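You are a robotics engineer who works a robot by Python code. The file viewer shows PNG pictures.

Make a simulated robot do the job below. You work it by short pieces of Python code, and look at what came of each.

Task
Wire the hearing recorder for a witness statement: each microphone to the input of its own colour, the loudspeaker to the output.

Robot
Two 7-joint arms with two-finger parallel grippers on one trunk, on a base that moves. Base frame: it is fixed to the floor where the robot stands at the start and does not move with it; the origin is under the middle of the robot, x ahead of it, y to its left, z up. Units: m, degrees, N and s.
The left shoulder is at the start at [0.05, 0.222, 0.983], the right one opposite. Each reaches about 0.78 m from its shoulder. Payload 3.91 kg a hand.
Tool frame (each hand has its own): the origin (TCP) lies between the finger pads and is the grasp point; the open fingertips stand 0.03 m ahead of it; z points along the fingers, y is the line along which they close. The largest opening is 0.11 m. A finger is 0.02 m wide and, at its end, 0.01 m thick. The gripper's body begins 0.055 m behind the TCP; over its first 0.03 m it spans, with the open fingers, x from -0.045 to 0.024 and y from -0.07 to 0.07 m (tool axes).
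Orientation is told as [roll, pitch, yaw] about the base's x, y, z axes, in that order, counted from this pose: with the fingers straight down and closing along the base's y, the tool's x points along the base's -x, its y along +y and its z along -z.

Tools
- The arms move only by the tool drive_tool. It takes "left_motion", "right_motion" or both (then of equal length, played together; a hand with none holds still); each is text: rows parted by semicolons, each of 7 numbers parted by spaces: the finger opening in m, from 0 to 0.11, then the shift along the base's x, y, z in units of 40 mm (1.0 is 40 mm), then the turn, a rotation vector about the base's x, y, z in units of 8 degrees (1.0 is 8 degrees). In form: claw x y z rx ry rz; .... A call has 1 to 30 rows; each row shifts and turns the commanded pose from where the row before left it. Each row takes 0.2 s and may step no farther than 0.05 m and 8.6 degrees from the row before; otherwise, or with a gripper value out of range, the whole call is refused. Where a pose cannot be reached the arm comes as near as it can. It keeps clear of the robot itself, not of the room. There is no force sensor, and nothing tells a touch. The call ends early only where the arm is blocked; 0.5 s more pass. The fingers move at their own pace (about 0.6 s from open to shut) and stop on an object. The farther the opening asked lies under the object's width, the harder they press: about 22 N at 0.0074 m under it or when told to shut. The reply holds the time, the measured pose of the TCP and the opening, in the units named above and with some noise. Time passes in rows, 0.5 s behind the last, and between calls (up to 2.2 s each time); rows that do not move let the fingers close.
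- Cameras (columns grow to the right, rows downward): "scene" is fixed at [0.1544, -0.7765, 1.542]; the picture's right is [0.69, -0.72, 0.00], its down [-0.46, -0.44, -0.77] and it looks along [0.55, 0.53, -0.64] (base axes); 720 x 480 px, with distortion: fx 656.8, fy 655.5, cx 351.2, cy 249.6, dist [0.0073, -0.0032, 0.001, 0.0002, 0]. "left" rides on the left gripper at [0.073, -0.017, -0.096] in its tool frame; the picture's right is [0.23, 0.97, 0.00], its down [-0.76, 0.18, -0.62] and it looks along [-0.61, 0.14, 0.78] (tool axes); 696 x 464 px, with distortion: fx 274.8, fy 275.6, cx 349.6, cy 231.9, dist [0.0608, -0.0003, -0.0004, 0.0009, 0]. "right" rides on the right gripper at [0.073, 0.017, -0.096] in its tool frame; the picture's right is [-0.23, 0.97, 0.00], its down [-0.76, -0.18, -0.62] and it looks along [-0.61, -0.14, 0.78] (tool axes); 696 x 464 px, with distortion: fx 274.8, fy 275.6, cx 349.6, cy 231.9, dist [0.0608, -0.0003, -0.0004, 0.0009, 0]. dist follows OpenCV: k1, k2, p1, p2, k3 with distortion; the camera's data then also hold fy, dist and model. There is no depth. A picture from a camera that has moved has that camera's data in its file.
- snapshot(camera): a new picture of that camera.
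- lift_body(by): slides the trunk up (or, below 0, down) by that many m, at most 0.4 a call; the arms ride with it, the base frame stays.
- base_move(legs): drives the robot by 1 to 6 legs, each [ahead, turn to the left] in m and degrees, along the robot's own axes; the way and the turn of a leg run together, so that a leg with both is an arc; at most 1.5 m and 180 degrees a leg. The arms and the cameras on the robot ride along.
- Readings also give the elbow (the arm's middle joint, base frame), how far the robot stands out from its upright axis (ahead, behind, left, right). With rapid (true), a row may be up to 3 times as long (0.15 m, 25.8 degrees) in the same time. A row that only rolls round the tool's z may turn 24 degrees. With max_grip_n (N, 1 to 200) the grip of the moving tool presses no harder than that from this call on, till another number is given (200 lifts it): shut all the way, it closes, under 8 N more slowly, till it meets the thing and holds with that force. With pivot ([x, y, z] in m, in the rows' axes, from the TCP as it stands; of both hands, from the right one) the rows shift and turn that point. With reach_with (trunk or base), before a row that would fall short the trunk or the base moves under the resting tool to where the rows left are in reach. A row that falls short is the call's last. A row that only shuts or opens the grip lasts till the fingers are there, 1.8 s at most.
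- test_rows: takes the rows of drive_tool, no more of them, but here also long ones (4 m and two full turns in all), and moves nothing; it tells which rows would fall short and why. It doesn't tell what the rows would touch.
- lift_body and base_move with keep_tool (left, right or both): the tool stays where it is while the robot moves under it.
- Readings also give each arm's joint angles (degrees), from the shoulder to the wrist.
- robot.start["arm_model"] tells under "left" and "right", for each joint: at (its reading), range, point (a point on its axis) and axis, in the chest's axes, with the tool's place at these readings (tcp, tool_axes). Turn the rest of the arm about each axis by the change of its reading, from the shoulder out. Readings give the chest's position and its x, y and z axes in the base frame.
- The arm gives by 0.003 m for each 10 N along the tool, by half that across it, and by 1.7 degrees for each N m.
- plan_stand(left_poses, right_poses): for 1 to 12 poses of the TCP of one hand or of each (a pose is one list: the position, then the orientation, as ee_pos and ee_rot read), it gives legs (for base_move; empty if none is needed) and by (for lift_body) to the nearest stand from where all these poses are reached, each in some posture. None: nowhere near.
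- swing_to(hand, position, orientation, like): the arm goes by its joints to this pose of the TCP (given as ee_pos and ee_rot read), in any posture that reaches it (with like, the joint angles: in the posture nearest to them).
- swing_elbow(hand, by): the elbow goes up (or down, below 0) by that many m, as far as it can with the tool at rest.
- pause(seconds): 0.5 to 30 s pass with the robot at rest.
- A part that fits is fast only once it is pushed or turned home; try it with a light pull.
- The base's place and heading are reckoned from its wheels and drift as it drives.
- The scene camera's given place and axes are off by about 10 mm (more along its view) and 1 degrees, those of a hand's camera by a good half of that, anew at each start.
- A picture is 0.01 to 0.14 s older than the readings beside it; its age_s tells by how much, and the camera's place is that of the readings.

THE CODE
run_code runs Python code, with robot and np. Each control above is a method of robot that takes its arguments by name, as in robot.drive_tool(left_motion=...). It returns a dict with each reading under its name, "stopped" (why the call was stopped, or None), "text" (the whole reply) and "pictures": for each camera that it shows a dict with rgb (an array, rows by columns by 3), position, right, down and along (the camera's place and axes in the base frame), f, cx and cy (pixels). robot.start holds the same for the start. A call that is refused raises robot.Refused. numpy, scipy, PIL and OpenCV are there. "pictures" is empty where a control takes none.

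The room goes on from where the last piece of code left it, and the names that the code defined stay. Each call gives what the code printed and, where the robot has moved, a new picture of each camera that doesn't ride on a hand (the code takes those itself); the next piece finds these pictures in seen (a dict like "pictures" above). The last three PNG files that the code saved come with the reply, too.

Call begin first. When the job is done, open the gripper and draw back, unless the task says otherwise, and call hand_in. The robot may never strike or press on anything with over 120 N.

Request:
begin()

```text
The code runs in /workdir/runs/start0.
clock: 0.0
left_ee_pos: [0.4017, -0.0429, 1.0493]
left_ee_rot: [-0.1, -0.1, 0.0]
left_width: 0.1099
left_joint angles: [117.1, 0.6, -75.8, 67.4, -68.8, 112.4, -105.4]
left_elbow: [0.3141, 0.2056, 1.1237]
right_ee_pos: [0.3321, -0.4337, 1.0666]
right_ee_rot: [-0.1, -0.1, -0.1]
right_width: 0.1102
right_joint angles: [0.2, 121.5, 23.2, 89.1, -56.5, 110.3, -168.2]
right_elbow: [0.0669, -0.4728, 1.1446]
trunk travel left (down, up): [-0.225, 0.257]
robot x, y, heading: [-0.0006, -0.0008, -0.2]
stands out: [0.446, 0.293, 0.293, 0.538]
chest position: [-0.0006, -0.0006, 0.9831]
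chest axes: [[1.0, 0.0, 0.0], [0.0, 1.0, 0.0], [0.0, 0.0, 1.0]]
at 0 s; pictures: scene
```

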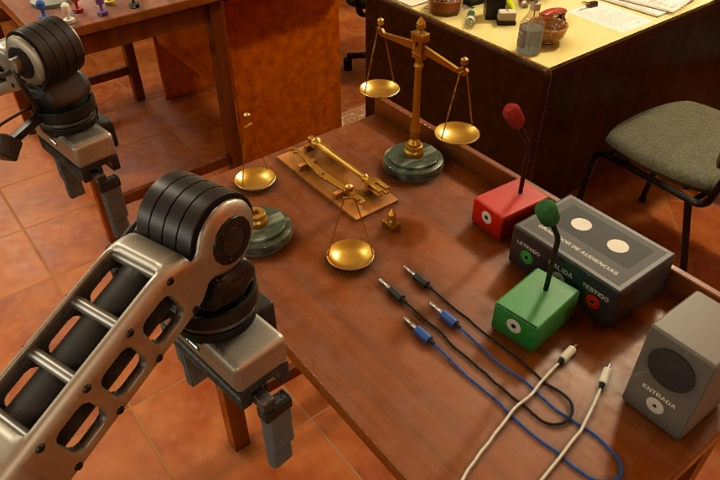

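```python
from PIL import Image
print({k:v for k,v in robot.start.items() if k not in('pictures','text')})
for k,p in robot.start['pictures'].items(): print(k,{a:b for a,b in p.items() if a!='rgb'})
def save(p,name,scale=1):
    im=Image.fromarray(p['rgb'] if isinstance(p,dict) else p)
    if scale!=1: im=im.resize((int(im.width*scale),int(im.height*scale)),Image.LANCZOS)
    im.save(name)
r=robot.snapshot(camera='left'); L0=r['pictures']['left']; save(L0,'l.png',1.5)
r=robot.snapshot(camera='right'); R0=r['pictures']['right']; save(R0,'r.png',1.5)
S0=robot.start['pictures']['scene']
save(S0,'s.png',2)
print(r['text'])
```

```text
{'stopped': None, 'clock': 0.0, 'left_ee_pos': [0.4017, -0.0429, 1.0493], 'left_ee_rot': [-0.1, -0.1, 0.0], 'left_width': 0.1099, 'left_joint angles': [117.1, 0.6, -75.8, 67.4, -68.8, 112.4, -105.4], 'left_elbow': [0.3141, 0.2056, 1.1237], 'right_ee_pos': [0.3321, -0.4337, 1.0666], 'right_ee_rot': [-0.1, -0.1, -0.1], 'right_width': 0.1102, 'right_joint angles': [0.2, 121.5, 23.2, 89.1, -56.5, 110.3, -168.2], 'right_elbow': [0.0669, -0.4728, 1.1446], 'trunk travel left (down, up)': [-0.225, 0.257], 'robot x, y, heading': [-0.0006, -0.0008, -0.2], 'stands out': [0.446, 0.293, 0.293, 0.538], 'chest position': [-0.0006, -0.0006, 0.9831], 'chest axes': [[1.0, 0.0, 0.0], [0.0, 1.0, 0.0], [0.0, 0.0, 1.0]], 'arm_model': {'left': {'at': [117.06, 0.55, -75.78, 67.41, -68.81, 112.37, -105.45], 'range': [[-66.0, 170.0], [-23.0, 147.0], [-147.0, 147.0], [2.0, 144.0], [-164.0, 164.0], [-115.0, 115.0], [-172.0, 172.0]], 'point': [[0.05, 0.1578, 0.0], [0.05, 0.2222, 0.0], [0.1295, 0.2231, 0.0406], [0.3129, 0.2057, 0.1398], [0.3529, 0.1312, 0.1816], [0.4012, -0.0433, 0.2561], [0.4012, -0.0433, 0.2011]], 'axis': [[0.0, -1.0, 0.0], [-0.4549, 0.0, 0.8906], [-0.8905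, -0.0096, -0.4548], [0.443, -0.2457, -0.8622], [-0.2466, 0.8912, -0.3807], [0.9638, 0.2666, -0.0001], [0.0, 0.0001, 1.0]], 'slides': [False, False, False, False, False, False, False], 'tcp': [0.4012, -0.0433, 0.0661], 'tool_axes': [[-1.0, -0.0003, 0.0], [-0.0003, 1.0, -0.0001], [0.0, -0.0001, -1.0]]}, 'right': {'at': [0.25, 121.53, 23.16, 89.1, -56.5, 110.32, -168.2], 'range': [[-66.0, 170.0], [-23.0, 147.0], [-147.0, 147.0], [2.0, 144.0], [-164.0, 164.0], [-115.0, 115.0], [-172.0, 172.0]], 'point': [[0.05, -0.1578, 0.0], [0.05, -0.2222, 0.0], [0.0498, -0.2983, 0.0467], [0.0677, -0.4718, 0.1624], [0.1519, -0.4712, 0.2048], [0.3317, -0.4336, 0.2728], [0.3317, -0.4335, 0.2178]], 'axis': [[0.0, -1.0, 0.0], [-1.0, 0.0, -0.0043], [-0.0023, -0.8524, 0.5229], [-0.3966, 0.4808, 0.782], [0.9178, 0.1922, 0.3473], [-0.205, 0.9788, 0.0001], [0.0001, 0.0002, -1.0]], 'slides': [False, False, False, False, False, False, False], 'tcp': [0.3317, -0.4335, 0.0828], 'tool_axes': [[-1.0, -0.0005, -0.0001], [-0.0005, 1.0, 0.0002], [0.0001, 0.0002, -1.0]]}}}
scene {'position': array([ 0.1544, -0.7765,  1.542 ]), 'right': array([ 0.6918, -0.7221,  0.    ]), 'down': array([-0.4634, -0.444 , -0.7669]), 'along': array([ 0.5538,  0.5305, -0.6418]), 'f': 656.8, 'cx': 351.2, 'cy': 249.6, 'fy': 655.5, 'dist': array([ 0.0073, -0.0032,  0.001 ,  0.0002,  0.    ]), 'model': 'radial', 'age_s': 0.047}
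right {'position': array([ 0.2585, -0.4168,  1.1605]), 'right': array([2.268e-01, 9.740e-01, 7.000e-04]), 'down': array([ 0.7618, -0.1778,  0.6229]), 'along': array([ 0.6067, -0.1407, -0.7823]), 'f': 274.8, 'cx': 349.6, 'cy': 231.9, 'fy': 275.6, 'dist': array([ 0.0608, -0.0003, -0.0004,  0.0009,  0.    ]), 'model': 'radial', 'age_s': 0.042}
left {'position': array([ 0.329 , -0.0609,  1.1437]), 'right': array([-2.282e-01,  9.736e-01,  4.000e-04]), 'down': array([0.7612, 0.178 , 0.6237]), 'along': array([ 0.6071,  0.1426, -0.7817]), 'f': 274.8, 'cx': 349.6, 'cy': 231.9, 'fy': 275.6, 'dist': array([ 0.0608, -0.0003, -0.0004,  0.0009,  0.    ]), 'model': 'radial', 'age_s': 0.035}
taken
at 0 s; pictures: l.png, r.png, s.png
```

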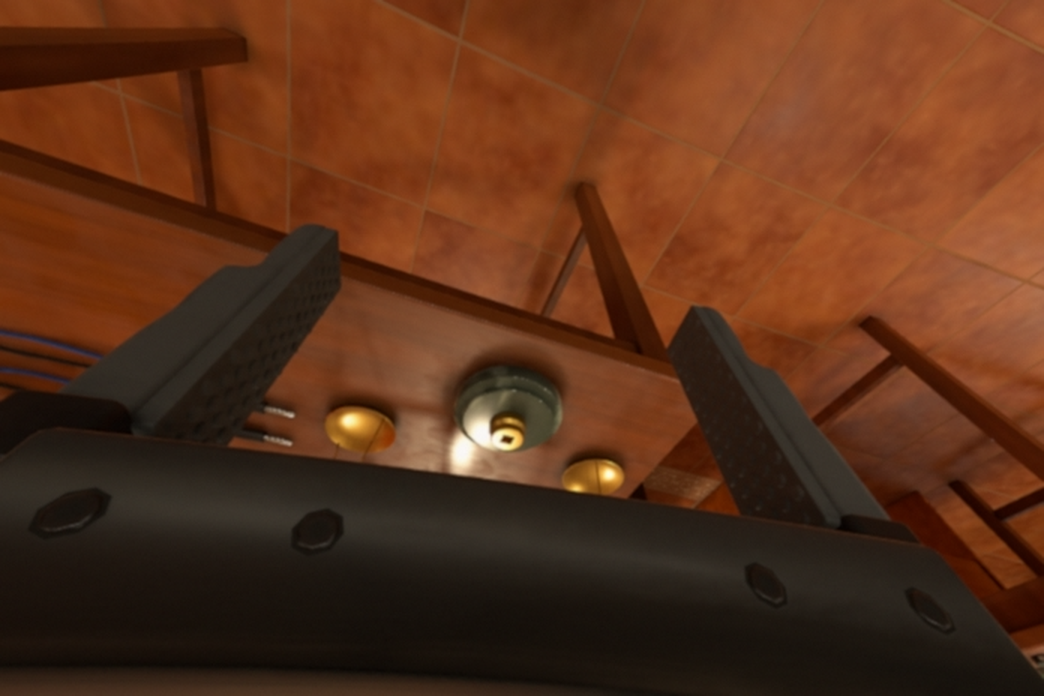

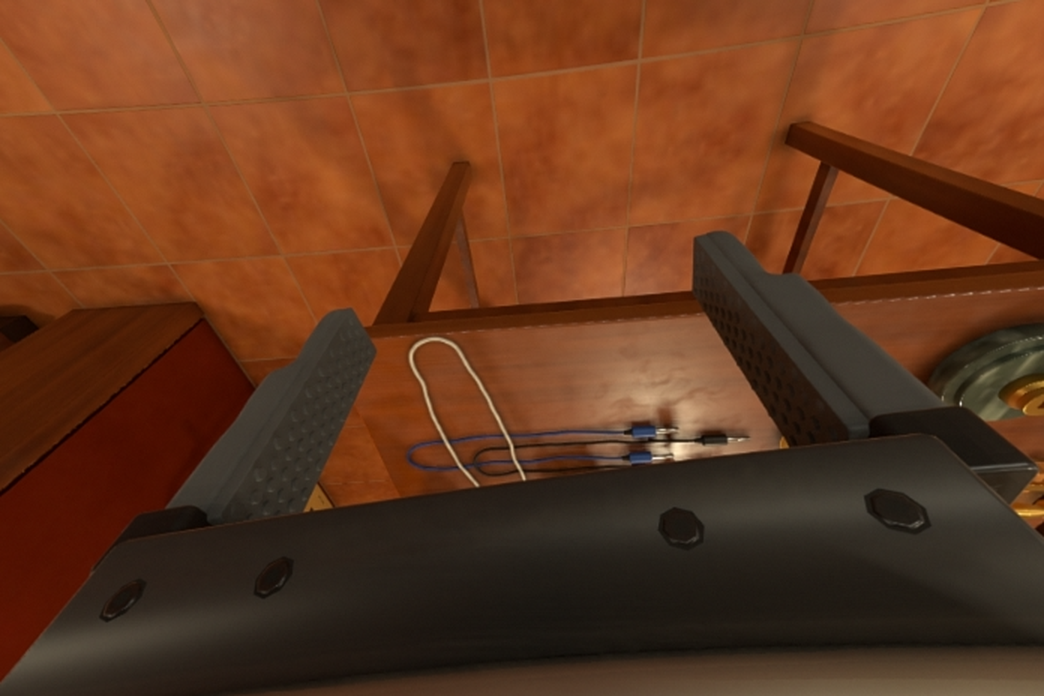

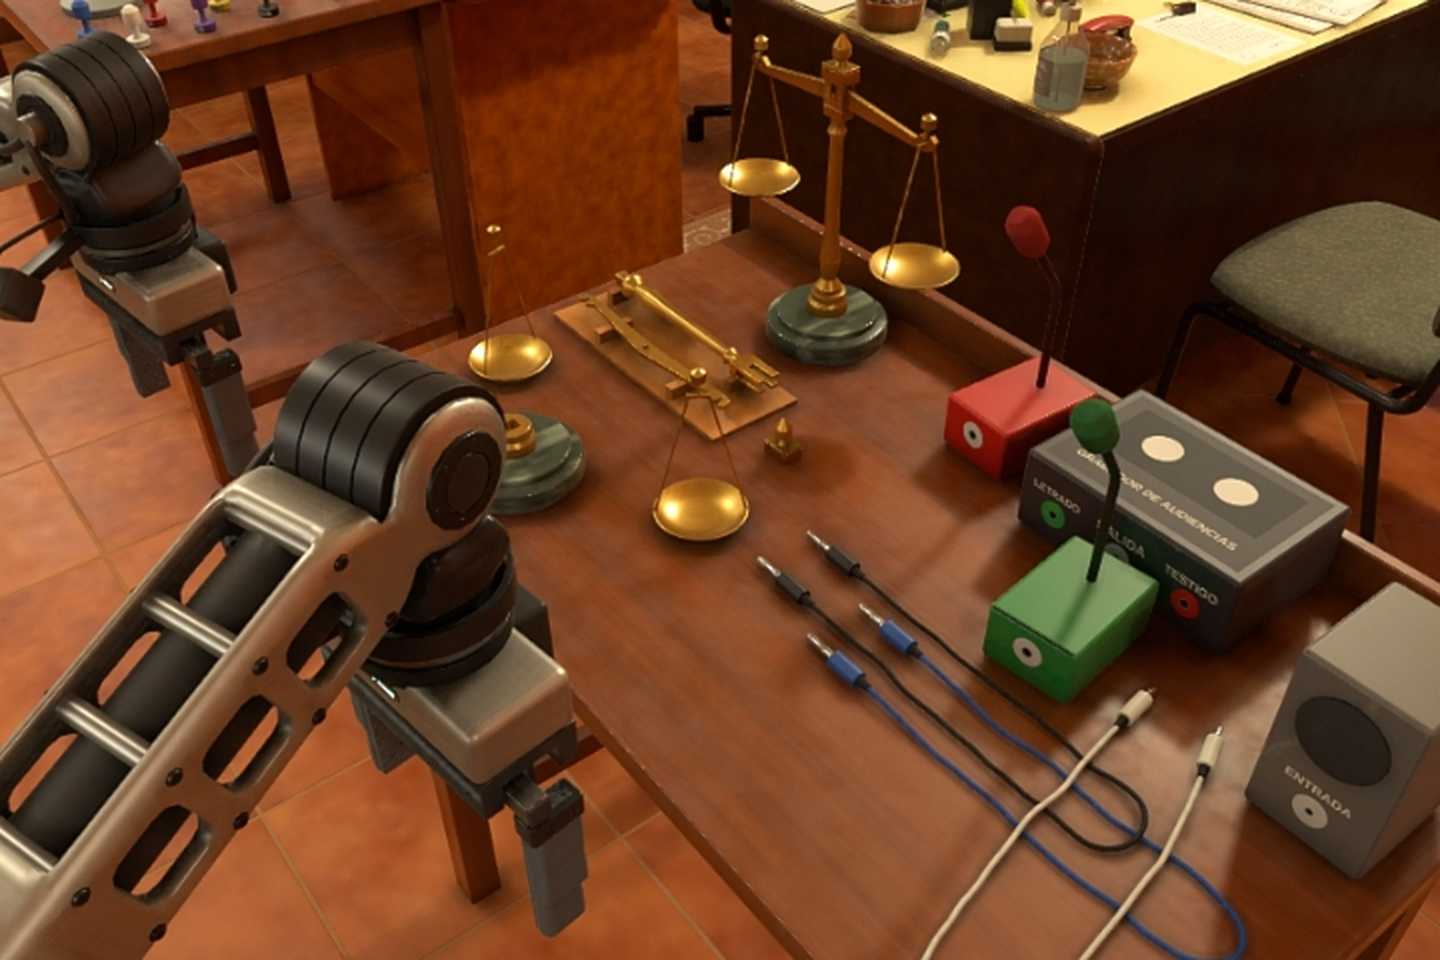

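```python
import cv2
from scipy.spatial.transform import Rotation as Rot
np.set_printoptions(precision=4,suppress=True)
def Kmat(p): return np.array([[p['f'],0,p['cx']],[0,p.get('fy',p['f']),p['cy']],[0,0,1.]])
def Rm(p): return np.array([p['right'],p['down'],p['along']]).T
def ray(p,u,v):
    n=cv2.undistortPoints(np.array([[[u,v]]],float),Kmat(p),np.array(p['dist'],float))[0,0]
    d=Rm(p)@np.array([n[0],n[1],1.]); return np.array(p['position'],float),d/np.linalg.norm(d)
def onz(p,u,v,z):
    o,d=ray(p,u,v); return o+d*(z-o[2])/d[2]
def proj(p,X):
    X=np.atleast_2d(np.array(X,float)); c=(X-np.array(p['position']))@Rm(p)
    uv,_=cv2.projectPoints(c,np.zeros(3),np.zeros(3),Kmat(p),np.array(p['dist'],float)); return uv[:,0,:].squeeze()
def tri(obs):
    A=np.zeros((3,3));b=np.zeros(3);rs=[ray(*o) for o in obs]
    for o,d in rs:
        M=np.eye(3)-np.outer(d,d);A+=M;b+=M@o
    X=np.linalg.solve(A,b)
    return X,np.array([np.linalg.norm(np.cross(X-o,d)) for o,d in rs])
def crop(p,box,name,scale=4,grid=20):
    rgb=p['rgb'] if isinstance(p,dict) else p
    x0,y0,x1,y1=box
    im=cv2.resize(np.ascontiguousarray(rgb[y0:y1,x0:x1]),None,fx=scale,fy=scale,interpolation=cv2.INTER_CUBIC)
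    if grid:
        for x in range((x0//grid+1)*grid,x1,grid):
            X=int((x-x0+.5)*scale); cv2.line(im,(X,0),(X,8),(255,255,0),1); cv2.putText(im,str(x),(X-12,20),0,.4,(255,255,0),1)
        for y in range((y0//grid+1)*grid,y1,grid):
            Y=int((y-y0+.5)*scale); cv2.line(im,(0,Y),(8,Y),(255,255,0),1); cv2.putText(im,str(y),(10,Y+4),0,.4,(255,255,0),1)
    Image.fromarray(im).save(name)
crop(S0,(460,170,720,440),'a.png',4)
crop(S0,(360,240,640,480),'b.png',4)
crop(R0,(250,200,530,340),'c.png',4)
print(tri([(S0,423,333),(R0,428,287)]))
print(tri([(S0,396,293),(R0,476,293)]))
print(tri([(S0,351,255),(L0,240,286)]))
```

```text
(array([ 0.7606, -0.3563,  0.7574]), array([0.0008, 0.0008]))
(array([ 0.8112, -0.2543,  0.7489]), array([0.0042, 0.0042]))
(array([ 0.7845, -0.1708,  0.7928]), array([0.0043, 0.0043]))
at 0 s; pictures: a.png, b.png, c.png
```

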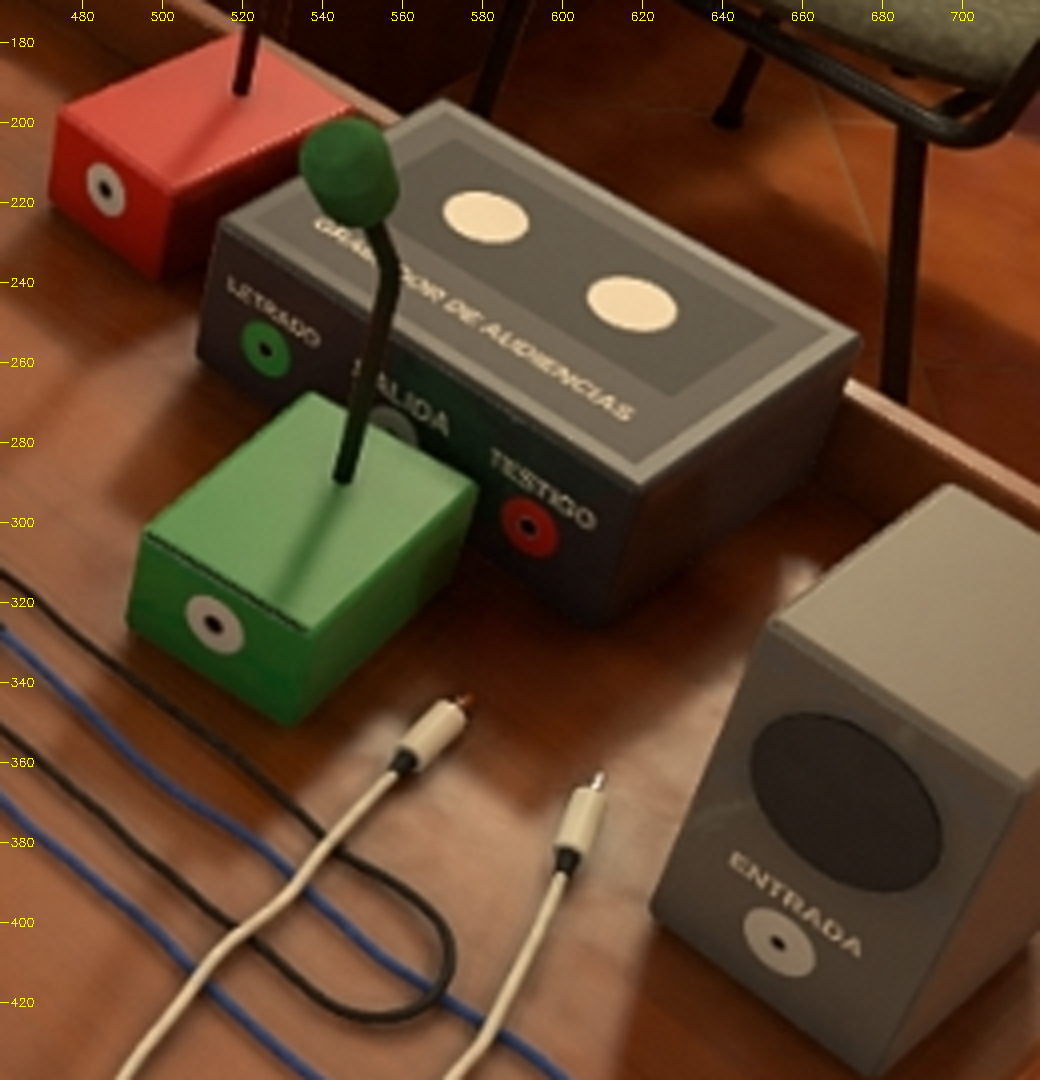

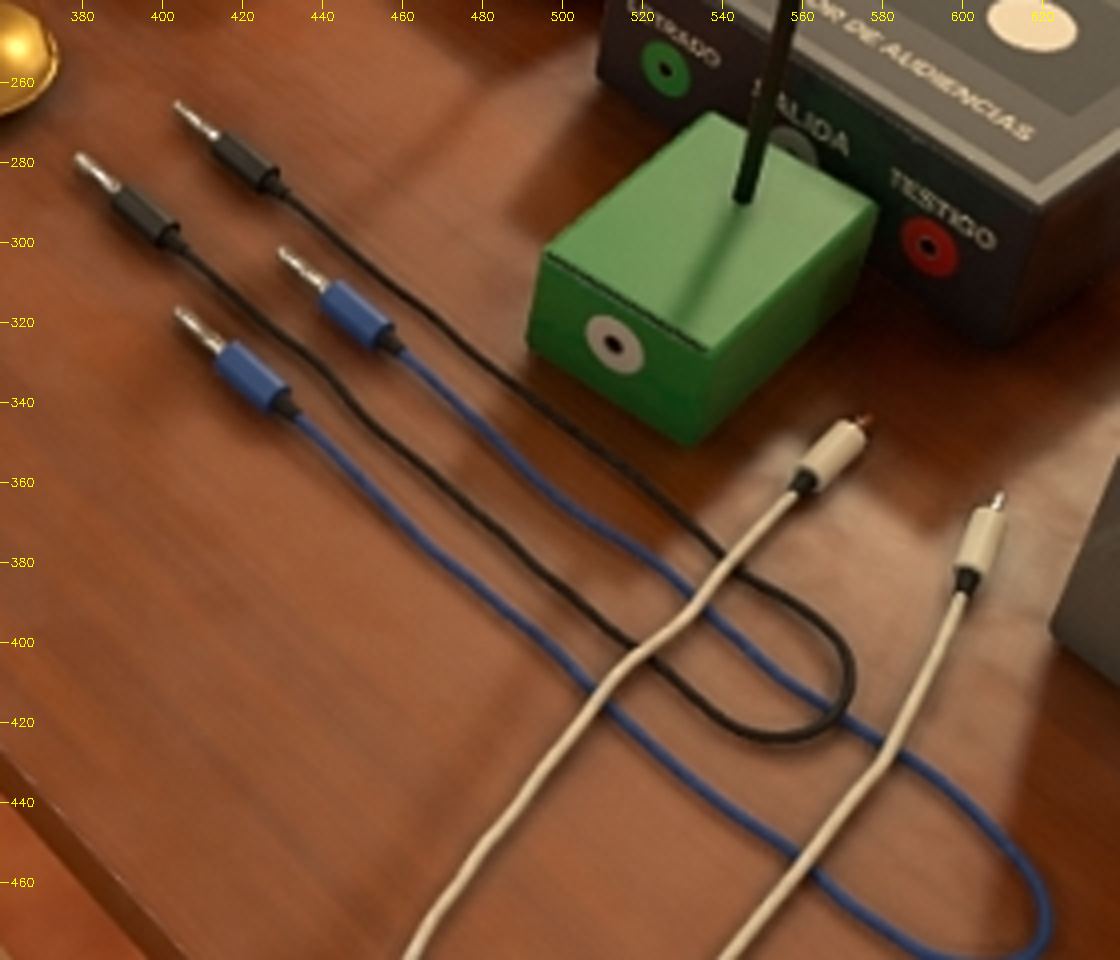

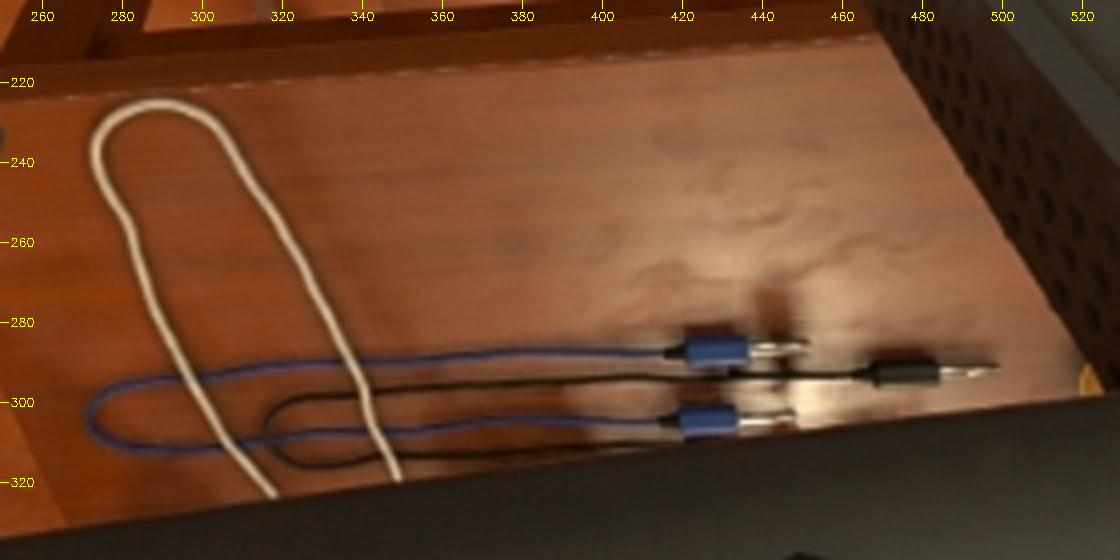

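```python
def topdown(p,z,xr,yr,name,ppm=1400,step=0.05):
    W=int((yr[1]-yr[0])*ppm);H=int((xr[1]-xr[0])*ppm)
    ys=yr[1]-np.arange(W)/ppm; xs=xr[1]-np.arange(H)/ppm
    XX,YY=np.meshgrid(xs,ys,indexing='ij')
    P=np.stack([XX,YY,np.full_like(XX,z)],-1).reshape(-1,3)
    c=(P-np.array(p['position']))@Rm(p)
    x=c[:,0]/c[:,2];y=c[:,1]/c[:,2];r2=x*x+y*y;k1,k2,p1,p2,k3=p['dist']
    rad=1+k1*r2+k2*r2*r2
    u=(x*rad+2*p1*x*y+p2*(r2+2*x*x))*p['f']+p['cx'];v=(y*rad+p1*(r2+2*y*y)+2*p2*x*y)*p['fy']+p['cy']
    u[c[:,2]<=0.01]=-10
    im=cv2.remap(p['rgb'],u.reshape(H,W).astype('f4'),v.reshape(H,W).astype('f4'),cv2.INTER_CUBIC)
    ov=im.copy()
    for x in np.arange(np.ceil(xr[0]/step)*step,xr[1],step):
        Y=int(round((xr[1]-x)*ppm));cv2.line(ov,(0,Y),(W,Y),(0,255,255),1);cv2.putText(im,'%.2f'%x,(0,Y-2),0,.45,(255,255,0),1);cv2.putText(ov,'%.2f'%x,(0,Y-2),0,.45,(255,255,0),1)
    for y in np.arange(np.ceil(yr[0]/step)*step,yr[1],step):
        X=int(round((yr[1]-y)*ppm));cv2.line(ov,(X,0),(X,H),(0,255,255),1);cv2.putText(im,'%.2f'%y,(X+2,12),0,.45,(255,255,0),1);cv2.putText(ov,'%.2f'%y,(X+2,12),0,.45,(255,255,0),1)
    im=cv2.addWeighted(im,.75,ov,.25,0)
    if name: Image.fromarray(im).save(name)
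    return im
topdown(S0,0.75,(0.5,1.3),(-0.8,0.2),'a.png',1200)
topdown(R0,0.75,(0.5,1.0),(-0.8,0.2),'b.png',1200)
for n,uv in dict(g1=(491,326),g2=(532,351),red1=(472,222),red2=(500,240),rec1=(508,258),rec2=(608,327),rec3=(663,288),sp1=(622,398),sp2=(677,439)).items(): print(n,onz(S0,*uv,0.75))
```

```text
g1 [ 0.8553 -0.4242  0.75  ]
g2 [ 0.855  -0.5021  0.75  ]
red1 [ 1.0647 -0.2354  0.75  ]
red2 [ 1.0553 -0.3073  0.75  ]
rec1 [ 1.021 -0.348  0.75 ]
rec2 [ 0.9866 -0.5641  0.75  ]
rec3 [ 1.1404 -0.589   0.75  ]
sp1 [ 0.8676 -0.647   0.75  ]
sp2 [ 0.8546 -0.7346  0.75  ]
at 0 s; pictures: a.png, b.png
```

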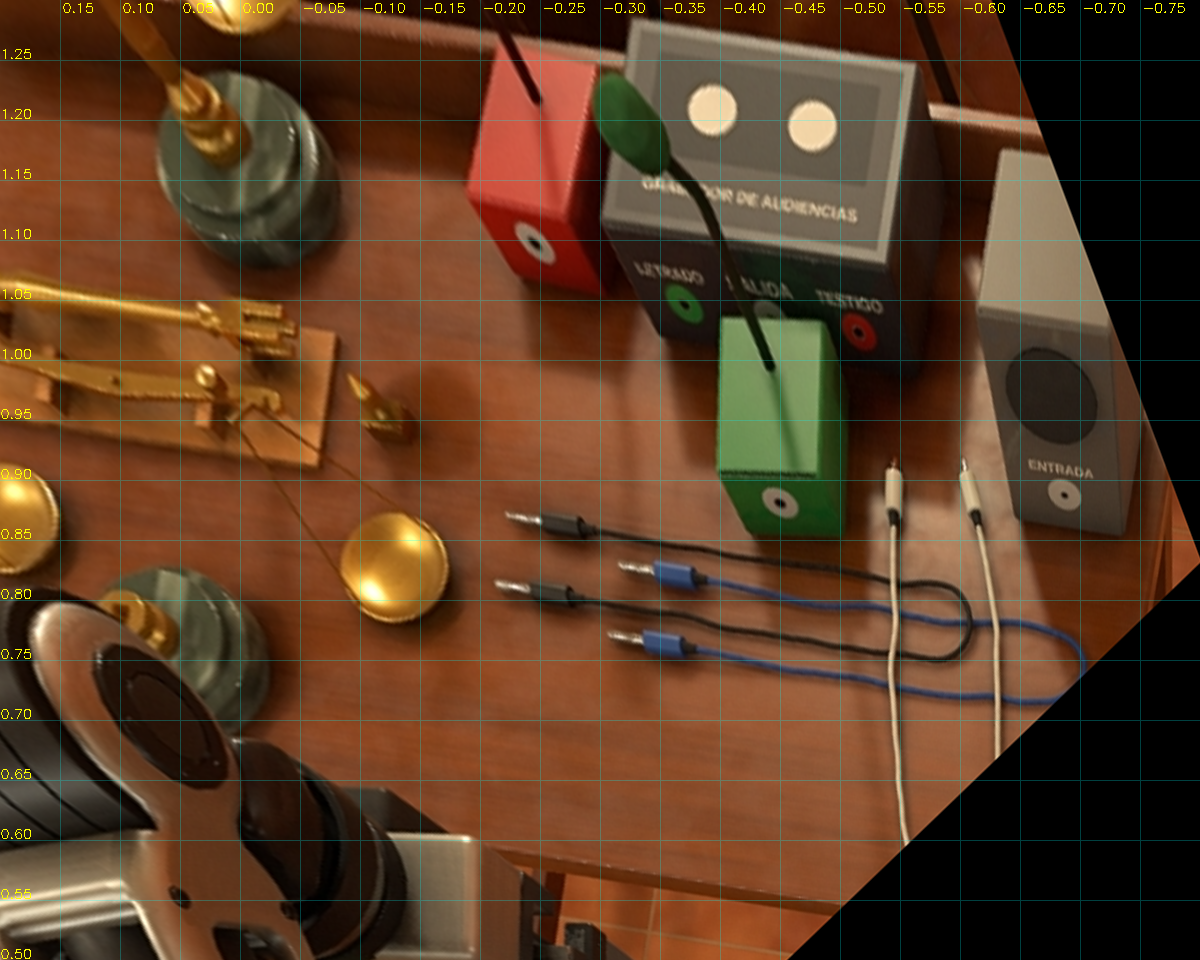

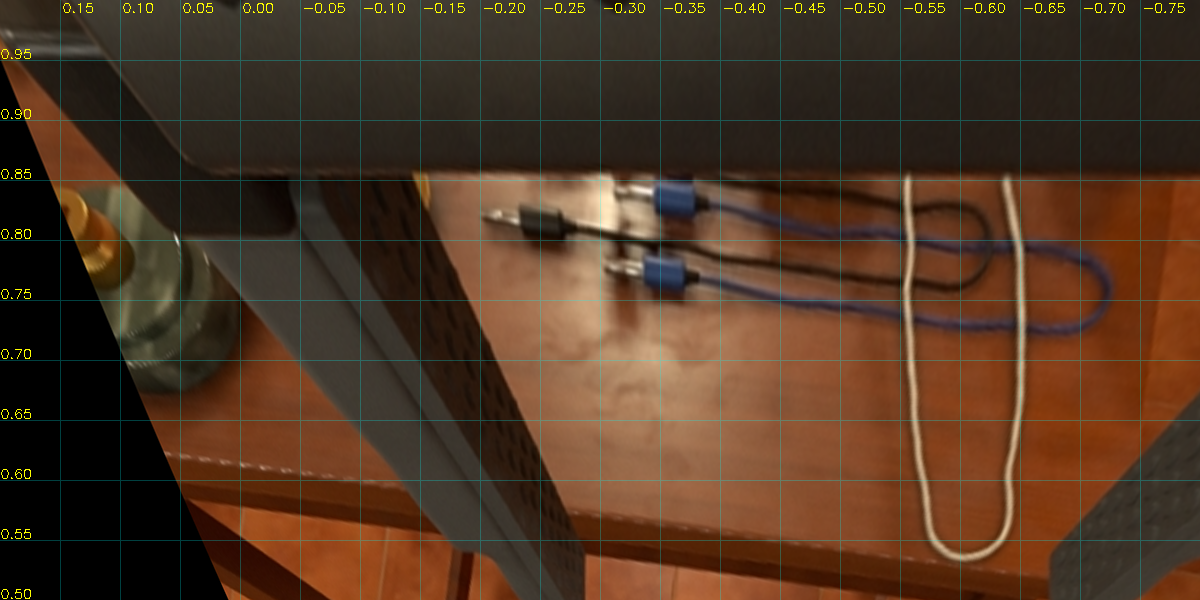

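```python
print('feet',onz(R0,307,110,0),onz(R0,530,88,0),onz(L0,390,125,0),onz(L0,162,30,0),onz(L0,578,213,0))
R00=np.diag([-1.,1,-1])
def e2R(e): return Rot.from_euler('xyz',e,degrees=True).as_matrix()@R00
def R2e(R): return Rot.from_matrix(R@R00).as_euler('xyz',degrees=True)
for pit in (-20,-30,-45):
  for kw in [dict(right_poses=[[0.97,-0.53,0.78,0,pit,-9],[0.99,-0.39,0.78,0,pit,-9],[0.83,-0.69,0.78,0,pit,-9]]),
           dict(right_poses=[[0.97,-0.53,0.78,0,pit,-9],[0.99,-0.39,0.78,0,pit,-9]],left_poses=[[1.03,-0.265,0.78,0,pit,-9]])]:
    try:
        r=robot.plan_stand(**kw); print(pit,r['text'])
    except Exception as e: print(e)
```

```text
feet [ 0.522  -0.6505  0.    ] [0.6484 0.1795 0.    ] [0.6448 0.1808 0.    ] [ 0.542  -0.6372  0.    ] [0.8505 1.2022 0.    ]
-20 legs: [[0.0, -21.8], [0.4039, 0.0], [0.0, 36.8]]
by: 0.0
-20 legs: None
by: None
-30 legs: [[0.0, -21.8], [0.4039, 0.0], [0.0, 21.8]]
by: 0.0
-30 legs: [[0.0, -38.7], [0.4802, 0.0], [0.0, 23.7]]
by: 0.0
-45 legs: [[0.0, -11.3], [0.3824, 0.0], [0.0, 11.3]]
by: 0.0
-45 legs: [[0.0, -31.0], [0.4373, 0.0], [0.0, 16.0]]
by: -0.1
at 0 s; pictures: scene
```

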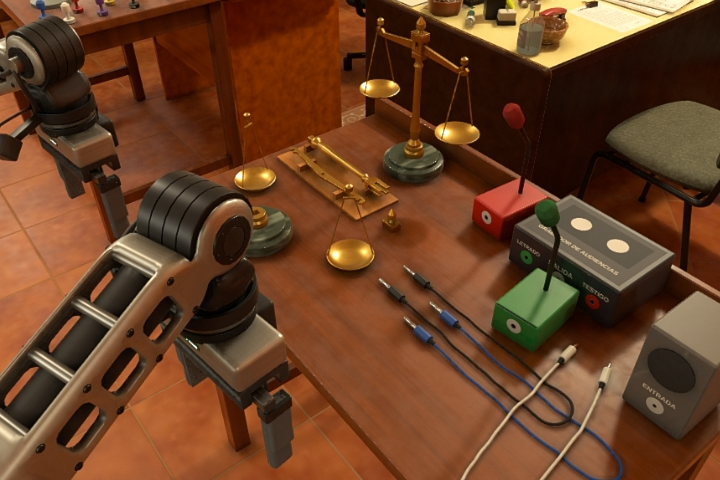

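```python
print(onz(R0,133,203,0),onz(R0,50,208,0))
ST=dict(robot.start)
def upd(r):
    for k,v in r.items():
        if k not in('pictures','text'): ST[k]=v
    return r
def pose(h): return np.array(ST[h+'_ee_pos'],float),e2R(ST[h+'_ee_rot'])
GR={'left':0.11,'right':0.11}
def mkrows(p0,R0_,p1,R1,g,step=0.03,astep=6.5,n=None):
    dp=np.array(p1)-p0; rv=Rot.from_matrix(R1@R0_.T).as_rotvec(degrees=True)
    if n is None: n=max(1,int(np.ceil(max(np.linalg.norm(dp)/step,np.linalg.norm(rv)/astep))))
    return [[g,*(dp/n/0.04),*(rv/n/8)] for i in range(n)]
def txt(rows): return '; '.join(' '.join('%.5f'%x for x in r) for r in rows)
def show(h=None):
    for a in ([h] if h else ['left','right']):
        print(a,ST[a+'_ee_pos'],ST[a+'_ee_rot'],'w',ST[a+'_width'],'J',ST[a+'_joint angles'],'elb',ST[a+'_elbow'])
def drive(h,rows,**kw):
    r=None
    for i in range(0,len(rows),30):
        r=upd(robot.drive_tool(**{h+'_motion':txt(rows[i:i+30])},**kw))
        if r['stopped']:
            print('STOPPED',r['stopped']); break
    GR[h]=rows[-1][0]
    return r
def goto(h,p=None,e=None,g=None,step=0.03,astep=6.5,test=True,quiet=False,**kw):
    p0,Ra=pose(h)
    p1=p0 if p is None else np.array(p,float)
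    R1=Ra if e is None else (e2R(e) if np.ndim(e)==1 else e)
    rows=mkrows(p0,Ra,p1,R1,GR[h] if g is None else g,step,astep)
    r=drive(h,rows,**kw)
    if not quiet: show(h)
    return r
def rel(h,d=(0,0,0),rv=(0,0,0),g=None,step=0.03,astep=6.5,quiet=False,**kw):
    d=np.array(d,float);rv=np.array(rv,float)
    n=max(1,int(np.ceil(max(np.linalg.norm(d)/step,np.linalg.norm(rv)/astep))))
    r=drive(h,[[GR[h] if g is None else g,*(d/n/.04),*(rv/n/8)]]*n,**kw)
    if not quiet: show(h)
    return r
def trial(h,wps):
    p0,Ra=pose(h);rows=[]
    for p,e in wps:
        R1=e2R(e) if np.ndim(e)==1 else e
        rows+=mkrows(p0,Ra,np.array(p,float),R1,GR[h],n=1 if Rot.from_matrix(R1@Ra.T).magnitude()<3 else 2);p0=np.array(p,float);Ra=R1
    r=robot.test_rows(**{h+'_motion':txt(rows)}); print(r['text']); return r
def snap(c,name=None,scale=1.5,flip=False):
    r=upd(robot.snapshot(camera=c));p=r['pictures'][c]
    if c!='scene': p['tcp'],p['R']=pose(c)
    if name: save(p['rgb'][::-1,::-1] if flip else p,name,scale)
    return p
trial('right',[([0.55,-0.45,1.05],[0,-25,0])])
r=goto('right',[0.55,-0.45,1.05],[0,-25,0])
print(r['text'])
R1=snap('right','r.png',2,True)
```

```text
[ 0.748 -1.604  0.   ] [ 0.6927 -1.9852  0.    ]
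right hand would fall short: row 1 (row 1: joint 7 at its end (1 is at the shoulder); short by 0.038 m and 4.0 degrees; another posture of the arm reaches the last pose; with reach_with the robot looks for a place from which the rows are in reach)
right [0.5077, -0.4473, 1.0515] [0.1, -20.3, -0.1] w 0.1102 J [-56.6, 122.1, 87.9, 65.0, -87.4, 101.2, -172.5] elb [0.1975, -0.4626, 1.0799]
clock: 2.3
left_ee_pos: [0.4017, -0.0429, 1.0493]
left_ee_rot: [-0.1, -0.1, 0.0]
left_width: 0.1099
left_joint angles: [117.0, 0.6, -75.8, 67.4, -68.8, 112.4, -105.4]
left_elbow: [0.3141, 0.2056, 1.1237]
right_ee_pos: [0.5077, -0.4473, 1.0515]
right_ee_rot: [0.1, -20.3, -0.1]
right_width: 0.1102
right_joint angles: [-56.6, 122.1, 87.9, 65.0, -87.4, 101.2, -172.5]
right_elbow: [0.1975, -0.4626, 1.0799]
right hand out of reach, approached as far as the arm can: row 7 (row 7: joint 7 at its end (1 is at the shoulder); short by 0.014 m and 2.0 degrees)
right joints allow a turn about the tool's z of: [340.0, 0.0]
trunk travel left (down, up): [-0.225, 0.257]
robot x, y, heading: [-0.0006, -0.0008, -0.2]
stands out: [0.53, 0.293, 0.293, 0.523]
chest position: [-0.0006, -0.0006, 0.9831]
chest axes: [[1.0, 0.0, 0.0], [0.0, 1.0, 0.0], [0.0, 0.0, 1.0]]
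at 2 s; pictures: scene, r.png
```

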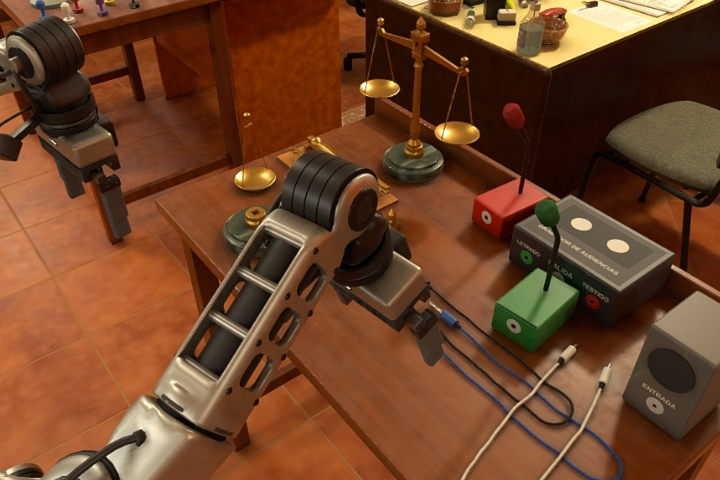

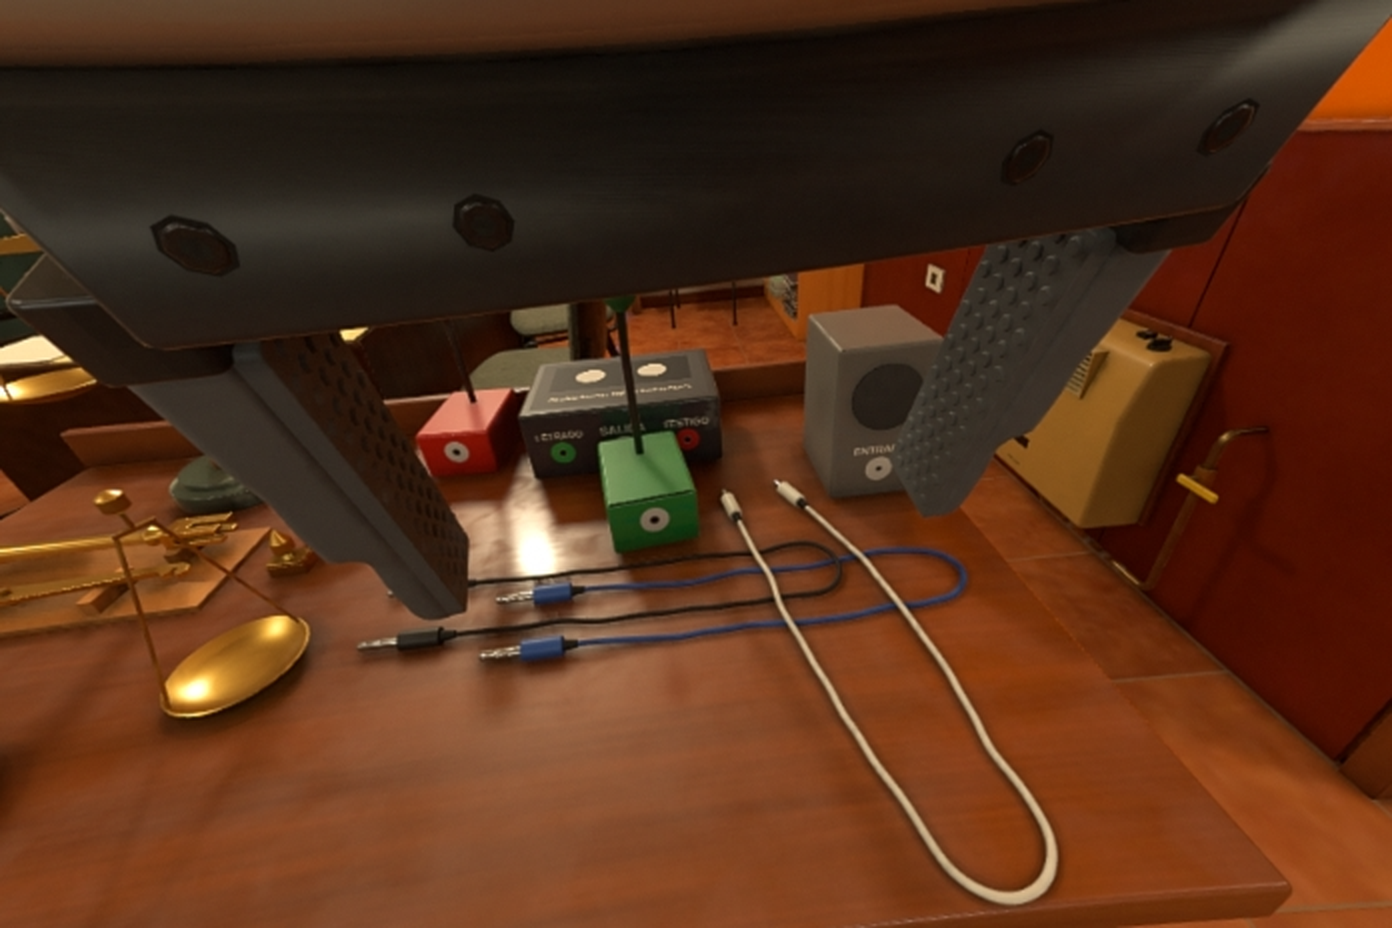

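```python
from scipy.optimize import least_squares
AM=robot.start['arm_model']
def rodr(a,th):
    K=np.array([[0,-a[2],a[1]],[a[2],0,-a[0]],[-a[1],a[0],0]]);return np.eye(3)+np.sin(th)*K+(1-np.cos(th))*K@K
AMn={h:dict(at=np.array(AM[h]['at']),rng=np.array(AM[h]['range']),pt=np.array(AM[h]['point']),ax=np.array([np.array(a)/np.linalg.norm(a) for a in AM[h]['axis']]),tcp=np.array(AM[h]['tcp']),ta=np.array(AM[h]['tool_axes']).T) for h in AM}
def chest():
    return np.array(ST['chest position'],float),np.array(ST['chest axes'],float).T
def fk(h,q,ch=None,full=False):
    m=AMn[h];R=np.eye(3);t=np.zeros(3);pts=[];axs=[]
    cp,cR=ch if ch is not None else chest()
    for i in range(7):
        pts.append(cR@(R@m['pt'][i]+t)+cp);axs.append(cR@R@m['ax'][i])
        Ri=rodr(m['ax'][i],np.radians(q[i]-m['at'][i]));ti=m['pt'][i]-Ri@m['pt'][i]
        t=R@ti+t;R=R@Ri
    p=cR@(R@m['tcp']+t)+cp;Rt=cR@R@m['ta']
    return (p,Rt,np.array(pts),np.array(axs)) if full else (p,Rt)
def ik(h,p,R,q0,ch=None,it=80,marg=3):
    m=AMn[h];q=np.array(q0,float);lo=m['rng'][:,0]+marg;hi=m['rng'][:,1]-marg;mid=(lo+hi)/2;half=(hi-lo)/2
    for k in range(it):
        pp,RR,pts,axs=fk(h,q,ch,True)
        e=np.r_[p-pp,0.2*Rot.from_matrix(R@RR.T).as_rotvec()]
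        J=np.vstack([np.cross(axs,pp-pts).T,0.2*axs.T])
        Jp=J.T@np.linalg.inv(J@J.T+1e-4*np.eye(6))
        g=-((q-mid)/half)**5*0.15*(k<it-15)
        dq=Jp@e+(np.eye(7)-Jp@J)@g
        dq*=min(1,0.3/np.abs(dq).max()) if np.abs(dq).max()>0 else 1
        q=np.clip(q+np.degrees(dq),lo,hi)
    pp,RR=fk(h,q,ch)
    err=np.linalg.norm(p-pp)+0.2*Rot.from_matrix(R@RR.T).magnitude()
    return q,err,min((q-m['rng'][:,0]).min(),(m['rng'][:,1]-q).min())
def iks(h,p,e,ch=None,n=12,seed=0):
    R=e2R(e) if np.ndim(e)==1 else e;rs=np.random.RandomState(seed);m=AMn[h];out=[]
    for i in range(n):
        q,err,mg=ik(h,np.array(p,float),R,rs.uniform(m['rng'][:,0]*.8,m['rng'][:,1]*.8),ch)
        if err<0.002 and not any(np.abs(q-o[0]).max()<15 for o in out): out.append((q,mg,fk(h,q,ch,True)[2][3]))
    return sorted(out,key=lambda o:-o[1])
print(fk('right',ST['right_joint angles'])[0],ST['right_ee_pos'])
def fl(u,v,s=2): return (695-((u+.5)/s-.5),463-((v+.5)/s-.5))
pts={'redmic':((486,216.5),(456,452)),'letrado':((525.5,256.5),(563,453)),'testigo':((591.3,301),(687,439)),'greenmic':((512.5,325),(654,519)),'spk':((654,405),(878,468)),
'neck':((545,290),(639,452)),'gTL':((496.5,303),(605,503)),'gTR':((536,327),(695,490)),'gBL':((537.5,267.5),(599,443)),'gBR':((578.5,290),(673,432)),'gbotR':((532,351),(696,538)),'recTL':((514,224),(519,416)),'recTR':((619,291),(719,398)),'spTL':((652,325),(815,348)),'wplug1':((567,352),(730,503)),'wplug2':((604.5,374),(790,493))}
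for k,(a,b) in pts.items(): print(k,*tri([(S0,*a),(R1,*fl(*b))]))
crop(R1['rgb'][::-1,::-1],(190,140,490,340),'a.png',4)
```

```text
[ 0.5072 -0.4484  1.0514] [0.5077, -0.4473, 1.0515]
redmic [ 1.0842 -0.2469  0.7687] [0.0088 0.0088]
letrado [ 1.0203 -0.3793  0.7776] [0.0039 0.0039]
testigo [ 0.9794 -0.5274  0.7914] [0.001 0.001]
greenmic [ 0.8494 -0.4633  0.7836] [0.0013 0.0013]
spk [ 0.834  -0.6937  0.8047] [0.0027 0.0027]
neck [ 0.9313 -0.466   0.8113] [0.003 0.003]
gTL [ 0.8631 -0.4209  0.7999] [0.0032 0.0032]
gTR [ 0.8389 -0.5054  0.8168] [0.0021 0.0021]
gBL [ 0.9766 -0.425   0.8064] [0.0034 0.0034]
gBR [ 0.962  -0.5085  0.8144] [0.0002 0.0002]
gbotR [ 0.8523 -0.5035  0.7485] [0.0032 0.0032]
recTL [ 1.0205 -0.3425  0.8344] [0.0065 0.0065]
recTR [ 0.9678 -0.5663  0.8452] [0.0007 0.0007]
spTL [ 0.863  -0.6426  0.9201] [0.0096 0.0096]
wplug1 [ 0.8747 -0.5487  0.7658] [0.0016 0.0016]
wplug2 [ 0.8676 -0.6131  0.7709] [0.0035 0.0035]
at 2 s; pictures: a.png
```

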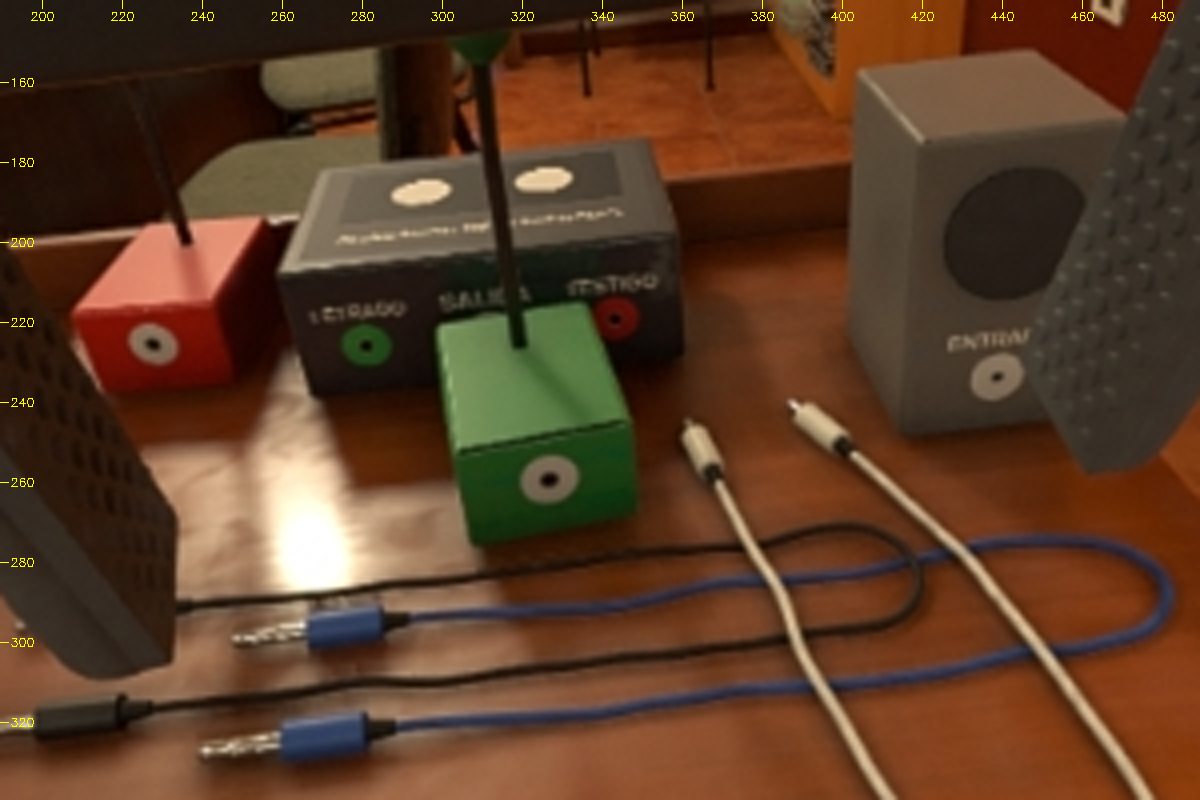

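```python
def chs(x,y,hd,z): return np.array([x,y,z]),Rot.from_euler('z',hd,degrees=True).as_matrix()
def ori(tilt,yaw,mode='B',roll=0):
    # tilt: fingers lean toward heading yaw; mode B: camera on far side
    R=e2R([0,-tilt,yaw])
    if mode=='B': R=R@Rot.from_euler('z',180,degrees=True).as_matrix()
    if roll:
        a=np.array([np.cos(np.radians(yaw)),np.sin(np.radians(yaw)),0]);R=Rot.from_rotvec(a*np.radians(roll)).as_matrix()@R
    return R
ch=chs(0.36,-0.36,-8,1.0)
T={'spk':('right',[0.82,-0.69,0.80],-8),'testigo':('right',[0.955,-0.525,0.80],-8),'salida':('right',[0.965,-0.455,0.80],-8),'letr':('right',[0.975,-0.385,0.80],-8),'letrL':('left',[0.975,-0.385,0.80],-8),'testL':('left',[0.955,-0.525,0.80],-8),'redL':('left',[1.03,-0.265,0.80],-8),'blueR':('right',[0.77,-0.38,0.78],83),'blueL':('left',[0.77,-0.38,0.78],83)}
import time;t=time.time()
for k,(h,p,yw) in T.items():
  for mode in 'AB':
    for tl in ((0,30) if yw>50 else (30,45)):
        o=iks(h,p,ori(tl,yw,mode),ch,n=6)
        print(k,mode,tl,[(np.round(q).astype(int).tolist(),round(m),round(e[2],2)) for q,m,e in o[:2]])
print(time.time()-t)
```

```text
spk A 30 [([88, 61, -95, 112, -118, 67, -122], 32, np.float64(0.99)), ([51, 54, -48, 112, 51, -85, 45], 30, np.float64(0.89))]
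spk A 45 [([23, 38, -17, 120, 26, -85, 31], 24, np.float64(0.79)), ([41, 58, -46, 120, 35, -72, 52], 24, np.float64(0.88))]
spk B 30 [([68, 60, -70, 112, 57, -76, -128], 32, np.float64(0.94)), ([81, 61, -86, 112, 60, -70, -124], 32, np.float64(0.98))]
spk B 45 [([67, 65, -77, 120, 38, -64, -115], 24, np.float64(0.95)), ([51, 62, -58, 120, 37, -69, -123], 24, np.float64(0.91))]
testigo A 30 [([93, 19, -102, 75, -111, 64, -117], 42, np.float64(1.01)), ([73, 18, -70, 75, 47, -81, 52], 34, np.float64(0.92))]
testigo A 45 [([75, 24, -81, 86, 35, -71, 67], 44, np.float64(0.93)), ([51, 12, -44, 86, 12, -82, 42], 33, np.float64(0.83))]
testigo B 30 [([86, 20, -90, 75, 61, -71, -120], 43, np.float64(0.98))]
testigo B 45 [([79, 24, -86, 86, 38, -69, -109], 46, np.float64(0.95)), ([88, 24, -100, 86, -136, 63, 78], 28, np.float64(0.99))]
salida A 30 [([93, 7, -103, 65, -110, 66, -114], 30, np.float64(1.01)), ([71, 4, -65, 65, 38, -84, 52], 27, np.float64(0.91))]
salida A 45 [([76, 11, -82, 77, 34, -74, 71], 34, np.float64(0.93)), ([94, 10, -109, 77, -129, 61, -95], 33, np.float64(1.02))]
salida B 30 [([85, 8, -90, 65, 60, -73, -118], 31, np.float64(0.98))]
salida B 45 [([79, 12, -86, 77, 36, -72, -107], 35, np.float64(0.94)), ([91, 11, -104, 77, -132, 64, 83], 32, np.float64(1.0))]
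letr A 30 [([91, -7, -101, 50, -109, 67, -116], 16, np.float64(1.0)), ([77, -8, -72, 50, 43, -79, 56], 15, np.float64(0.94))]
letr A 45 [([77, -2, -83, 64, 33, -73, 71], 21, np.float64(0.94)), ([93, -3, -108, 64, -126, 62, -96], 20, np.float64(1.01))]
letr B 30 [([85, -7, -88, 50, 58, -73, -119], 16, np.float64(0.97))]
letr B 45 [([79, -2, -86, 64, 36, -72, -107], 21, np.float64(0.94)), ([91, -3, -105, 64, -129, 64, 83], 20, np.float64(1.0))]
letrL A 30 [([93, 16, -103, 73, -111, 65, -116], 39, np.float64(1.01)), ([74, 15, -71, 73, 46, -81, 54], 34, np.float64(0.93))]
letrL A 45 [([75, 20, -82, 84, 35, -72, 68], 43, np.float64(0.93)), ([53, 10, -48, 84, 13, -82, 45], 33, np.float64(0.83))]
letrL B 30 [([86, 17, -90, 73, 61, -71, -119], 40, np.float64(0.98))]
letrL B 45 [([79, 21, -86, 84, 37, -70, -109], 44, np.float64(0.95)), ([89, 20, -101, 84, -135, 64, 79], 29, np.float64(0.99))]
testL A 30 [([90, -12, -100, 44, -109, 67, -118], 11, np.float64(1.0)), ([78, -12, -73, 44, 44, -77, 55], 11, np.float64(0.95))]
testL A 45 [([77, -6, -83, 59, 33, -73, 71], 17, np.float64(0.94)), ([92, -7, -108, 60, -126, 62, -97], 16, np.float64(1.0))]
testL B 30 [([84, -11, -87, 44, 58, -72, -120], 12, np.float64(0.97))]
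testL B 45 [([79, -6, -86, 59, 36, -72, -107], 17, np.float64(0.95)), ([90, -7, -105, 60, -128, 64, 82], 16, np.float64(1.0))]
redL A 30 [([71, 26, -63, 68, 50, -76, 36], 39, np.float64(0.92)), ([91, 29, -100, 68, -107, 60, -134], 38, np.float64(1.0))]
redL A 45 [([75, 35, -79, 81, 43, -60, 54], 55, np.float64(0.94)), ([48, 16, -28, 81, 16, -76, 24], 39, np.float64(0.82))]
redL B 30 [([86, 29, -90, 68, 67, -64, -136], 36, np.float64(0.98)), ([56, -20, 25, 68, -28, -86, 166], 3, np.float64(0.86))]
redL B 45 [([81, 35, -89, 81, 46, -56, -121], 51, np.float64(0.96)), ([82, 35, -90, 81, -134, 56, 59], 30, np.float64(0.96))]
blueR A 0 [([85, 8, -90, 90, 85, -89, -10], 26, np.float64(0.97))]
blueR A 30 [([67, 24, -73, 102, 80, -72, -18], 42, np.float64(0.9)), ([99, 22, -112, 102, -74, 42, 160], 12, np.float64(1.04))]
blueR B 0 [([94, 7, -100, 90, -86, 81, -9], 30, np.float64(1.01))]
blueR B 30 [([72, 25, -79, 102, -97, 68, -18], 42, np.float64(0.92)), ([101, 22, -113, 102, -73, 41, -21], 34, np.float64(1.04))]
blueL A 0 [([93, 21, -100, 101, -88, 81, -10], 34, np.float64(1.01)), ([82, 22, -87, 101, 83, -92, 169], 3, np.float64(0.96))]
blueL A 30 [([102, -1, -116, 85, -79, 96, -9], 19, np.float64(1.06))]
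blueL B 0 []
blueL B 30 []
9.403618812561035
at 2 s; pictures: none, as the robot has not moved
```

```python
goto('right',[0.36,-0.43,1.08],[0,-5,0])
a=np.degrees(np.arctan2(-0.305,0.365));d=np.hypot(.305,.365)
r=upd(robot.base_move(legs=[[0,float(a)],[float(d),0],[0,float(-12-a)]]))
print(r['text'])
```

```text
right [0.3613, -0.429, 1.08] [0.1, -5.2, -0.3] w 0.1102 J [-17.7, 115.6, 50.8, 84.9, -66.4, 115.6, -163.4] elb [0.1056, -0.4848, 1.1141]
clock: 13.0
left_ee_pos: [0.6367, -0.5863, 1.0491]
left_ee_rot: [0.0, 0.0, -39.4]
left_width: 0.1099
left_joint angles: [117.0, 0.6, -75.8, 67.4, -68.8, 112.4, -105.5]
left_elbow: [0.7259, -0.3395, 1.1226]
right_ee_pos: [0.3611, -0.8611, 1.0782]
right_ee_rot: [0.1, -5.1, -39.6]
right_width: 0.1102
right_joint angles: [-16.6, 116.0, 48.9, 84.8, -65.8, 114.9, -163.8]
right_elbow: [0.1291, -0.7385, 1.1174]
trunk travel left (down, up): [-0.225, 0.257]
robot x, y, heading: [0.3547, -0.2993, -39.6]
stands out: [0.446, 0.293, 0.293, 0.548]
chest position: [0.3552, -0.3006, 0.9825]
chest axes: [[0.7733, -0.634, 0.0], [0.634, 0.7733, 0.0], [0.0, 0.0, 1.0]]
stopped in leg 2: the robot was blocked (the scanner: something stands in the base's way); the commanded pose is now the measured one
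at 13 s; pictures: scene
```

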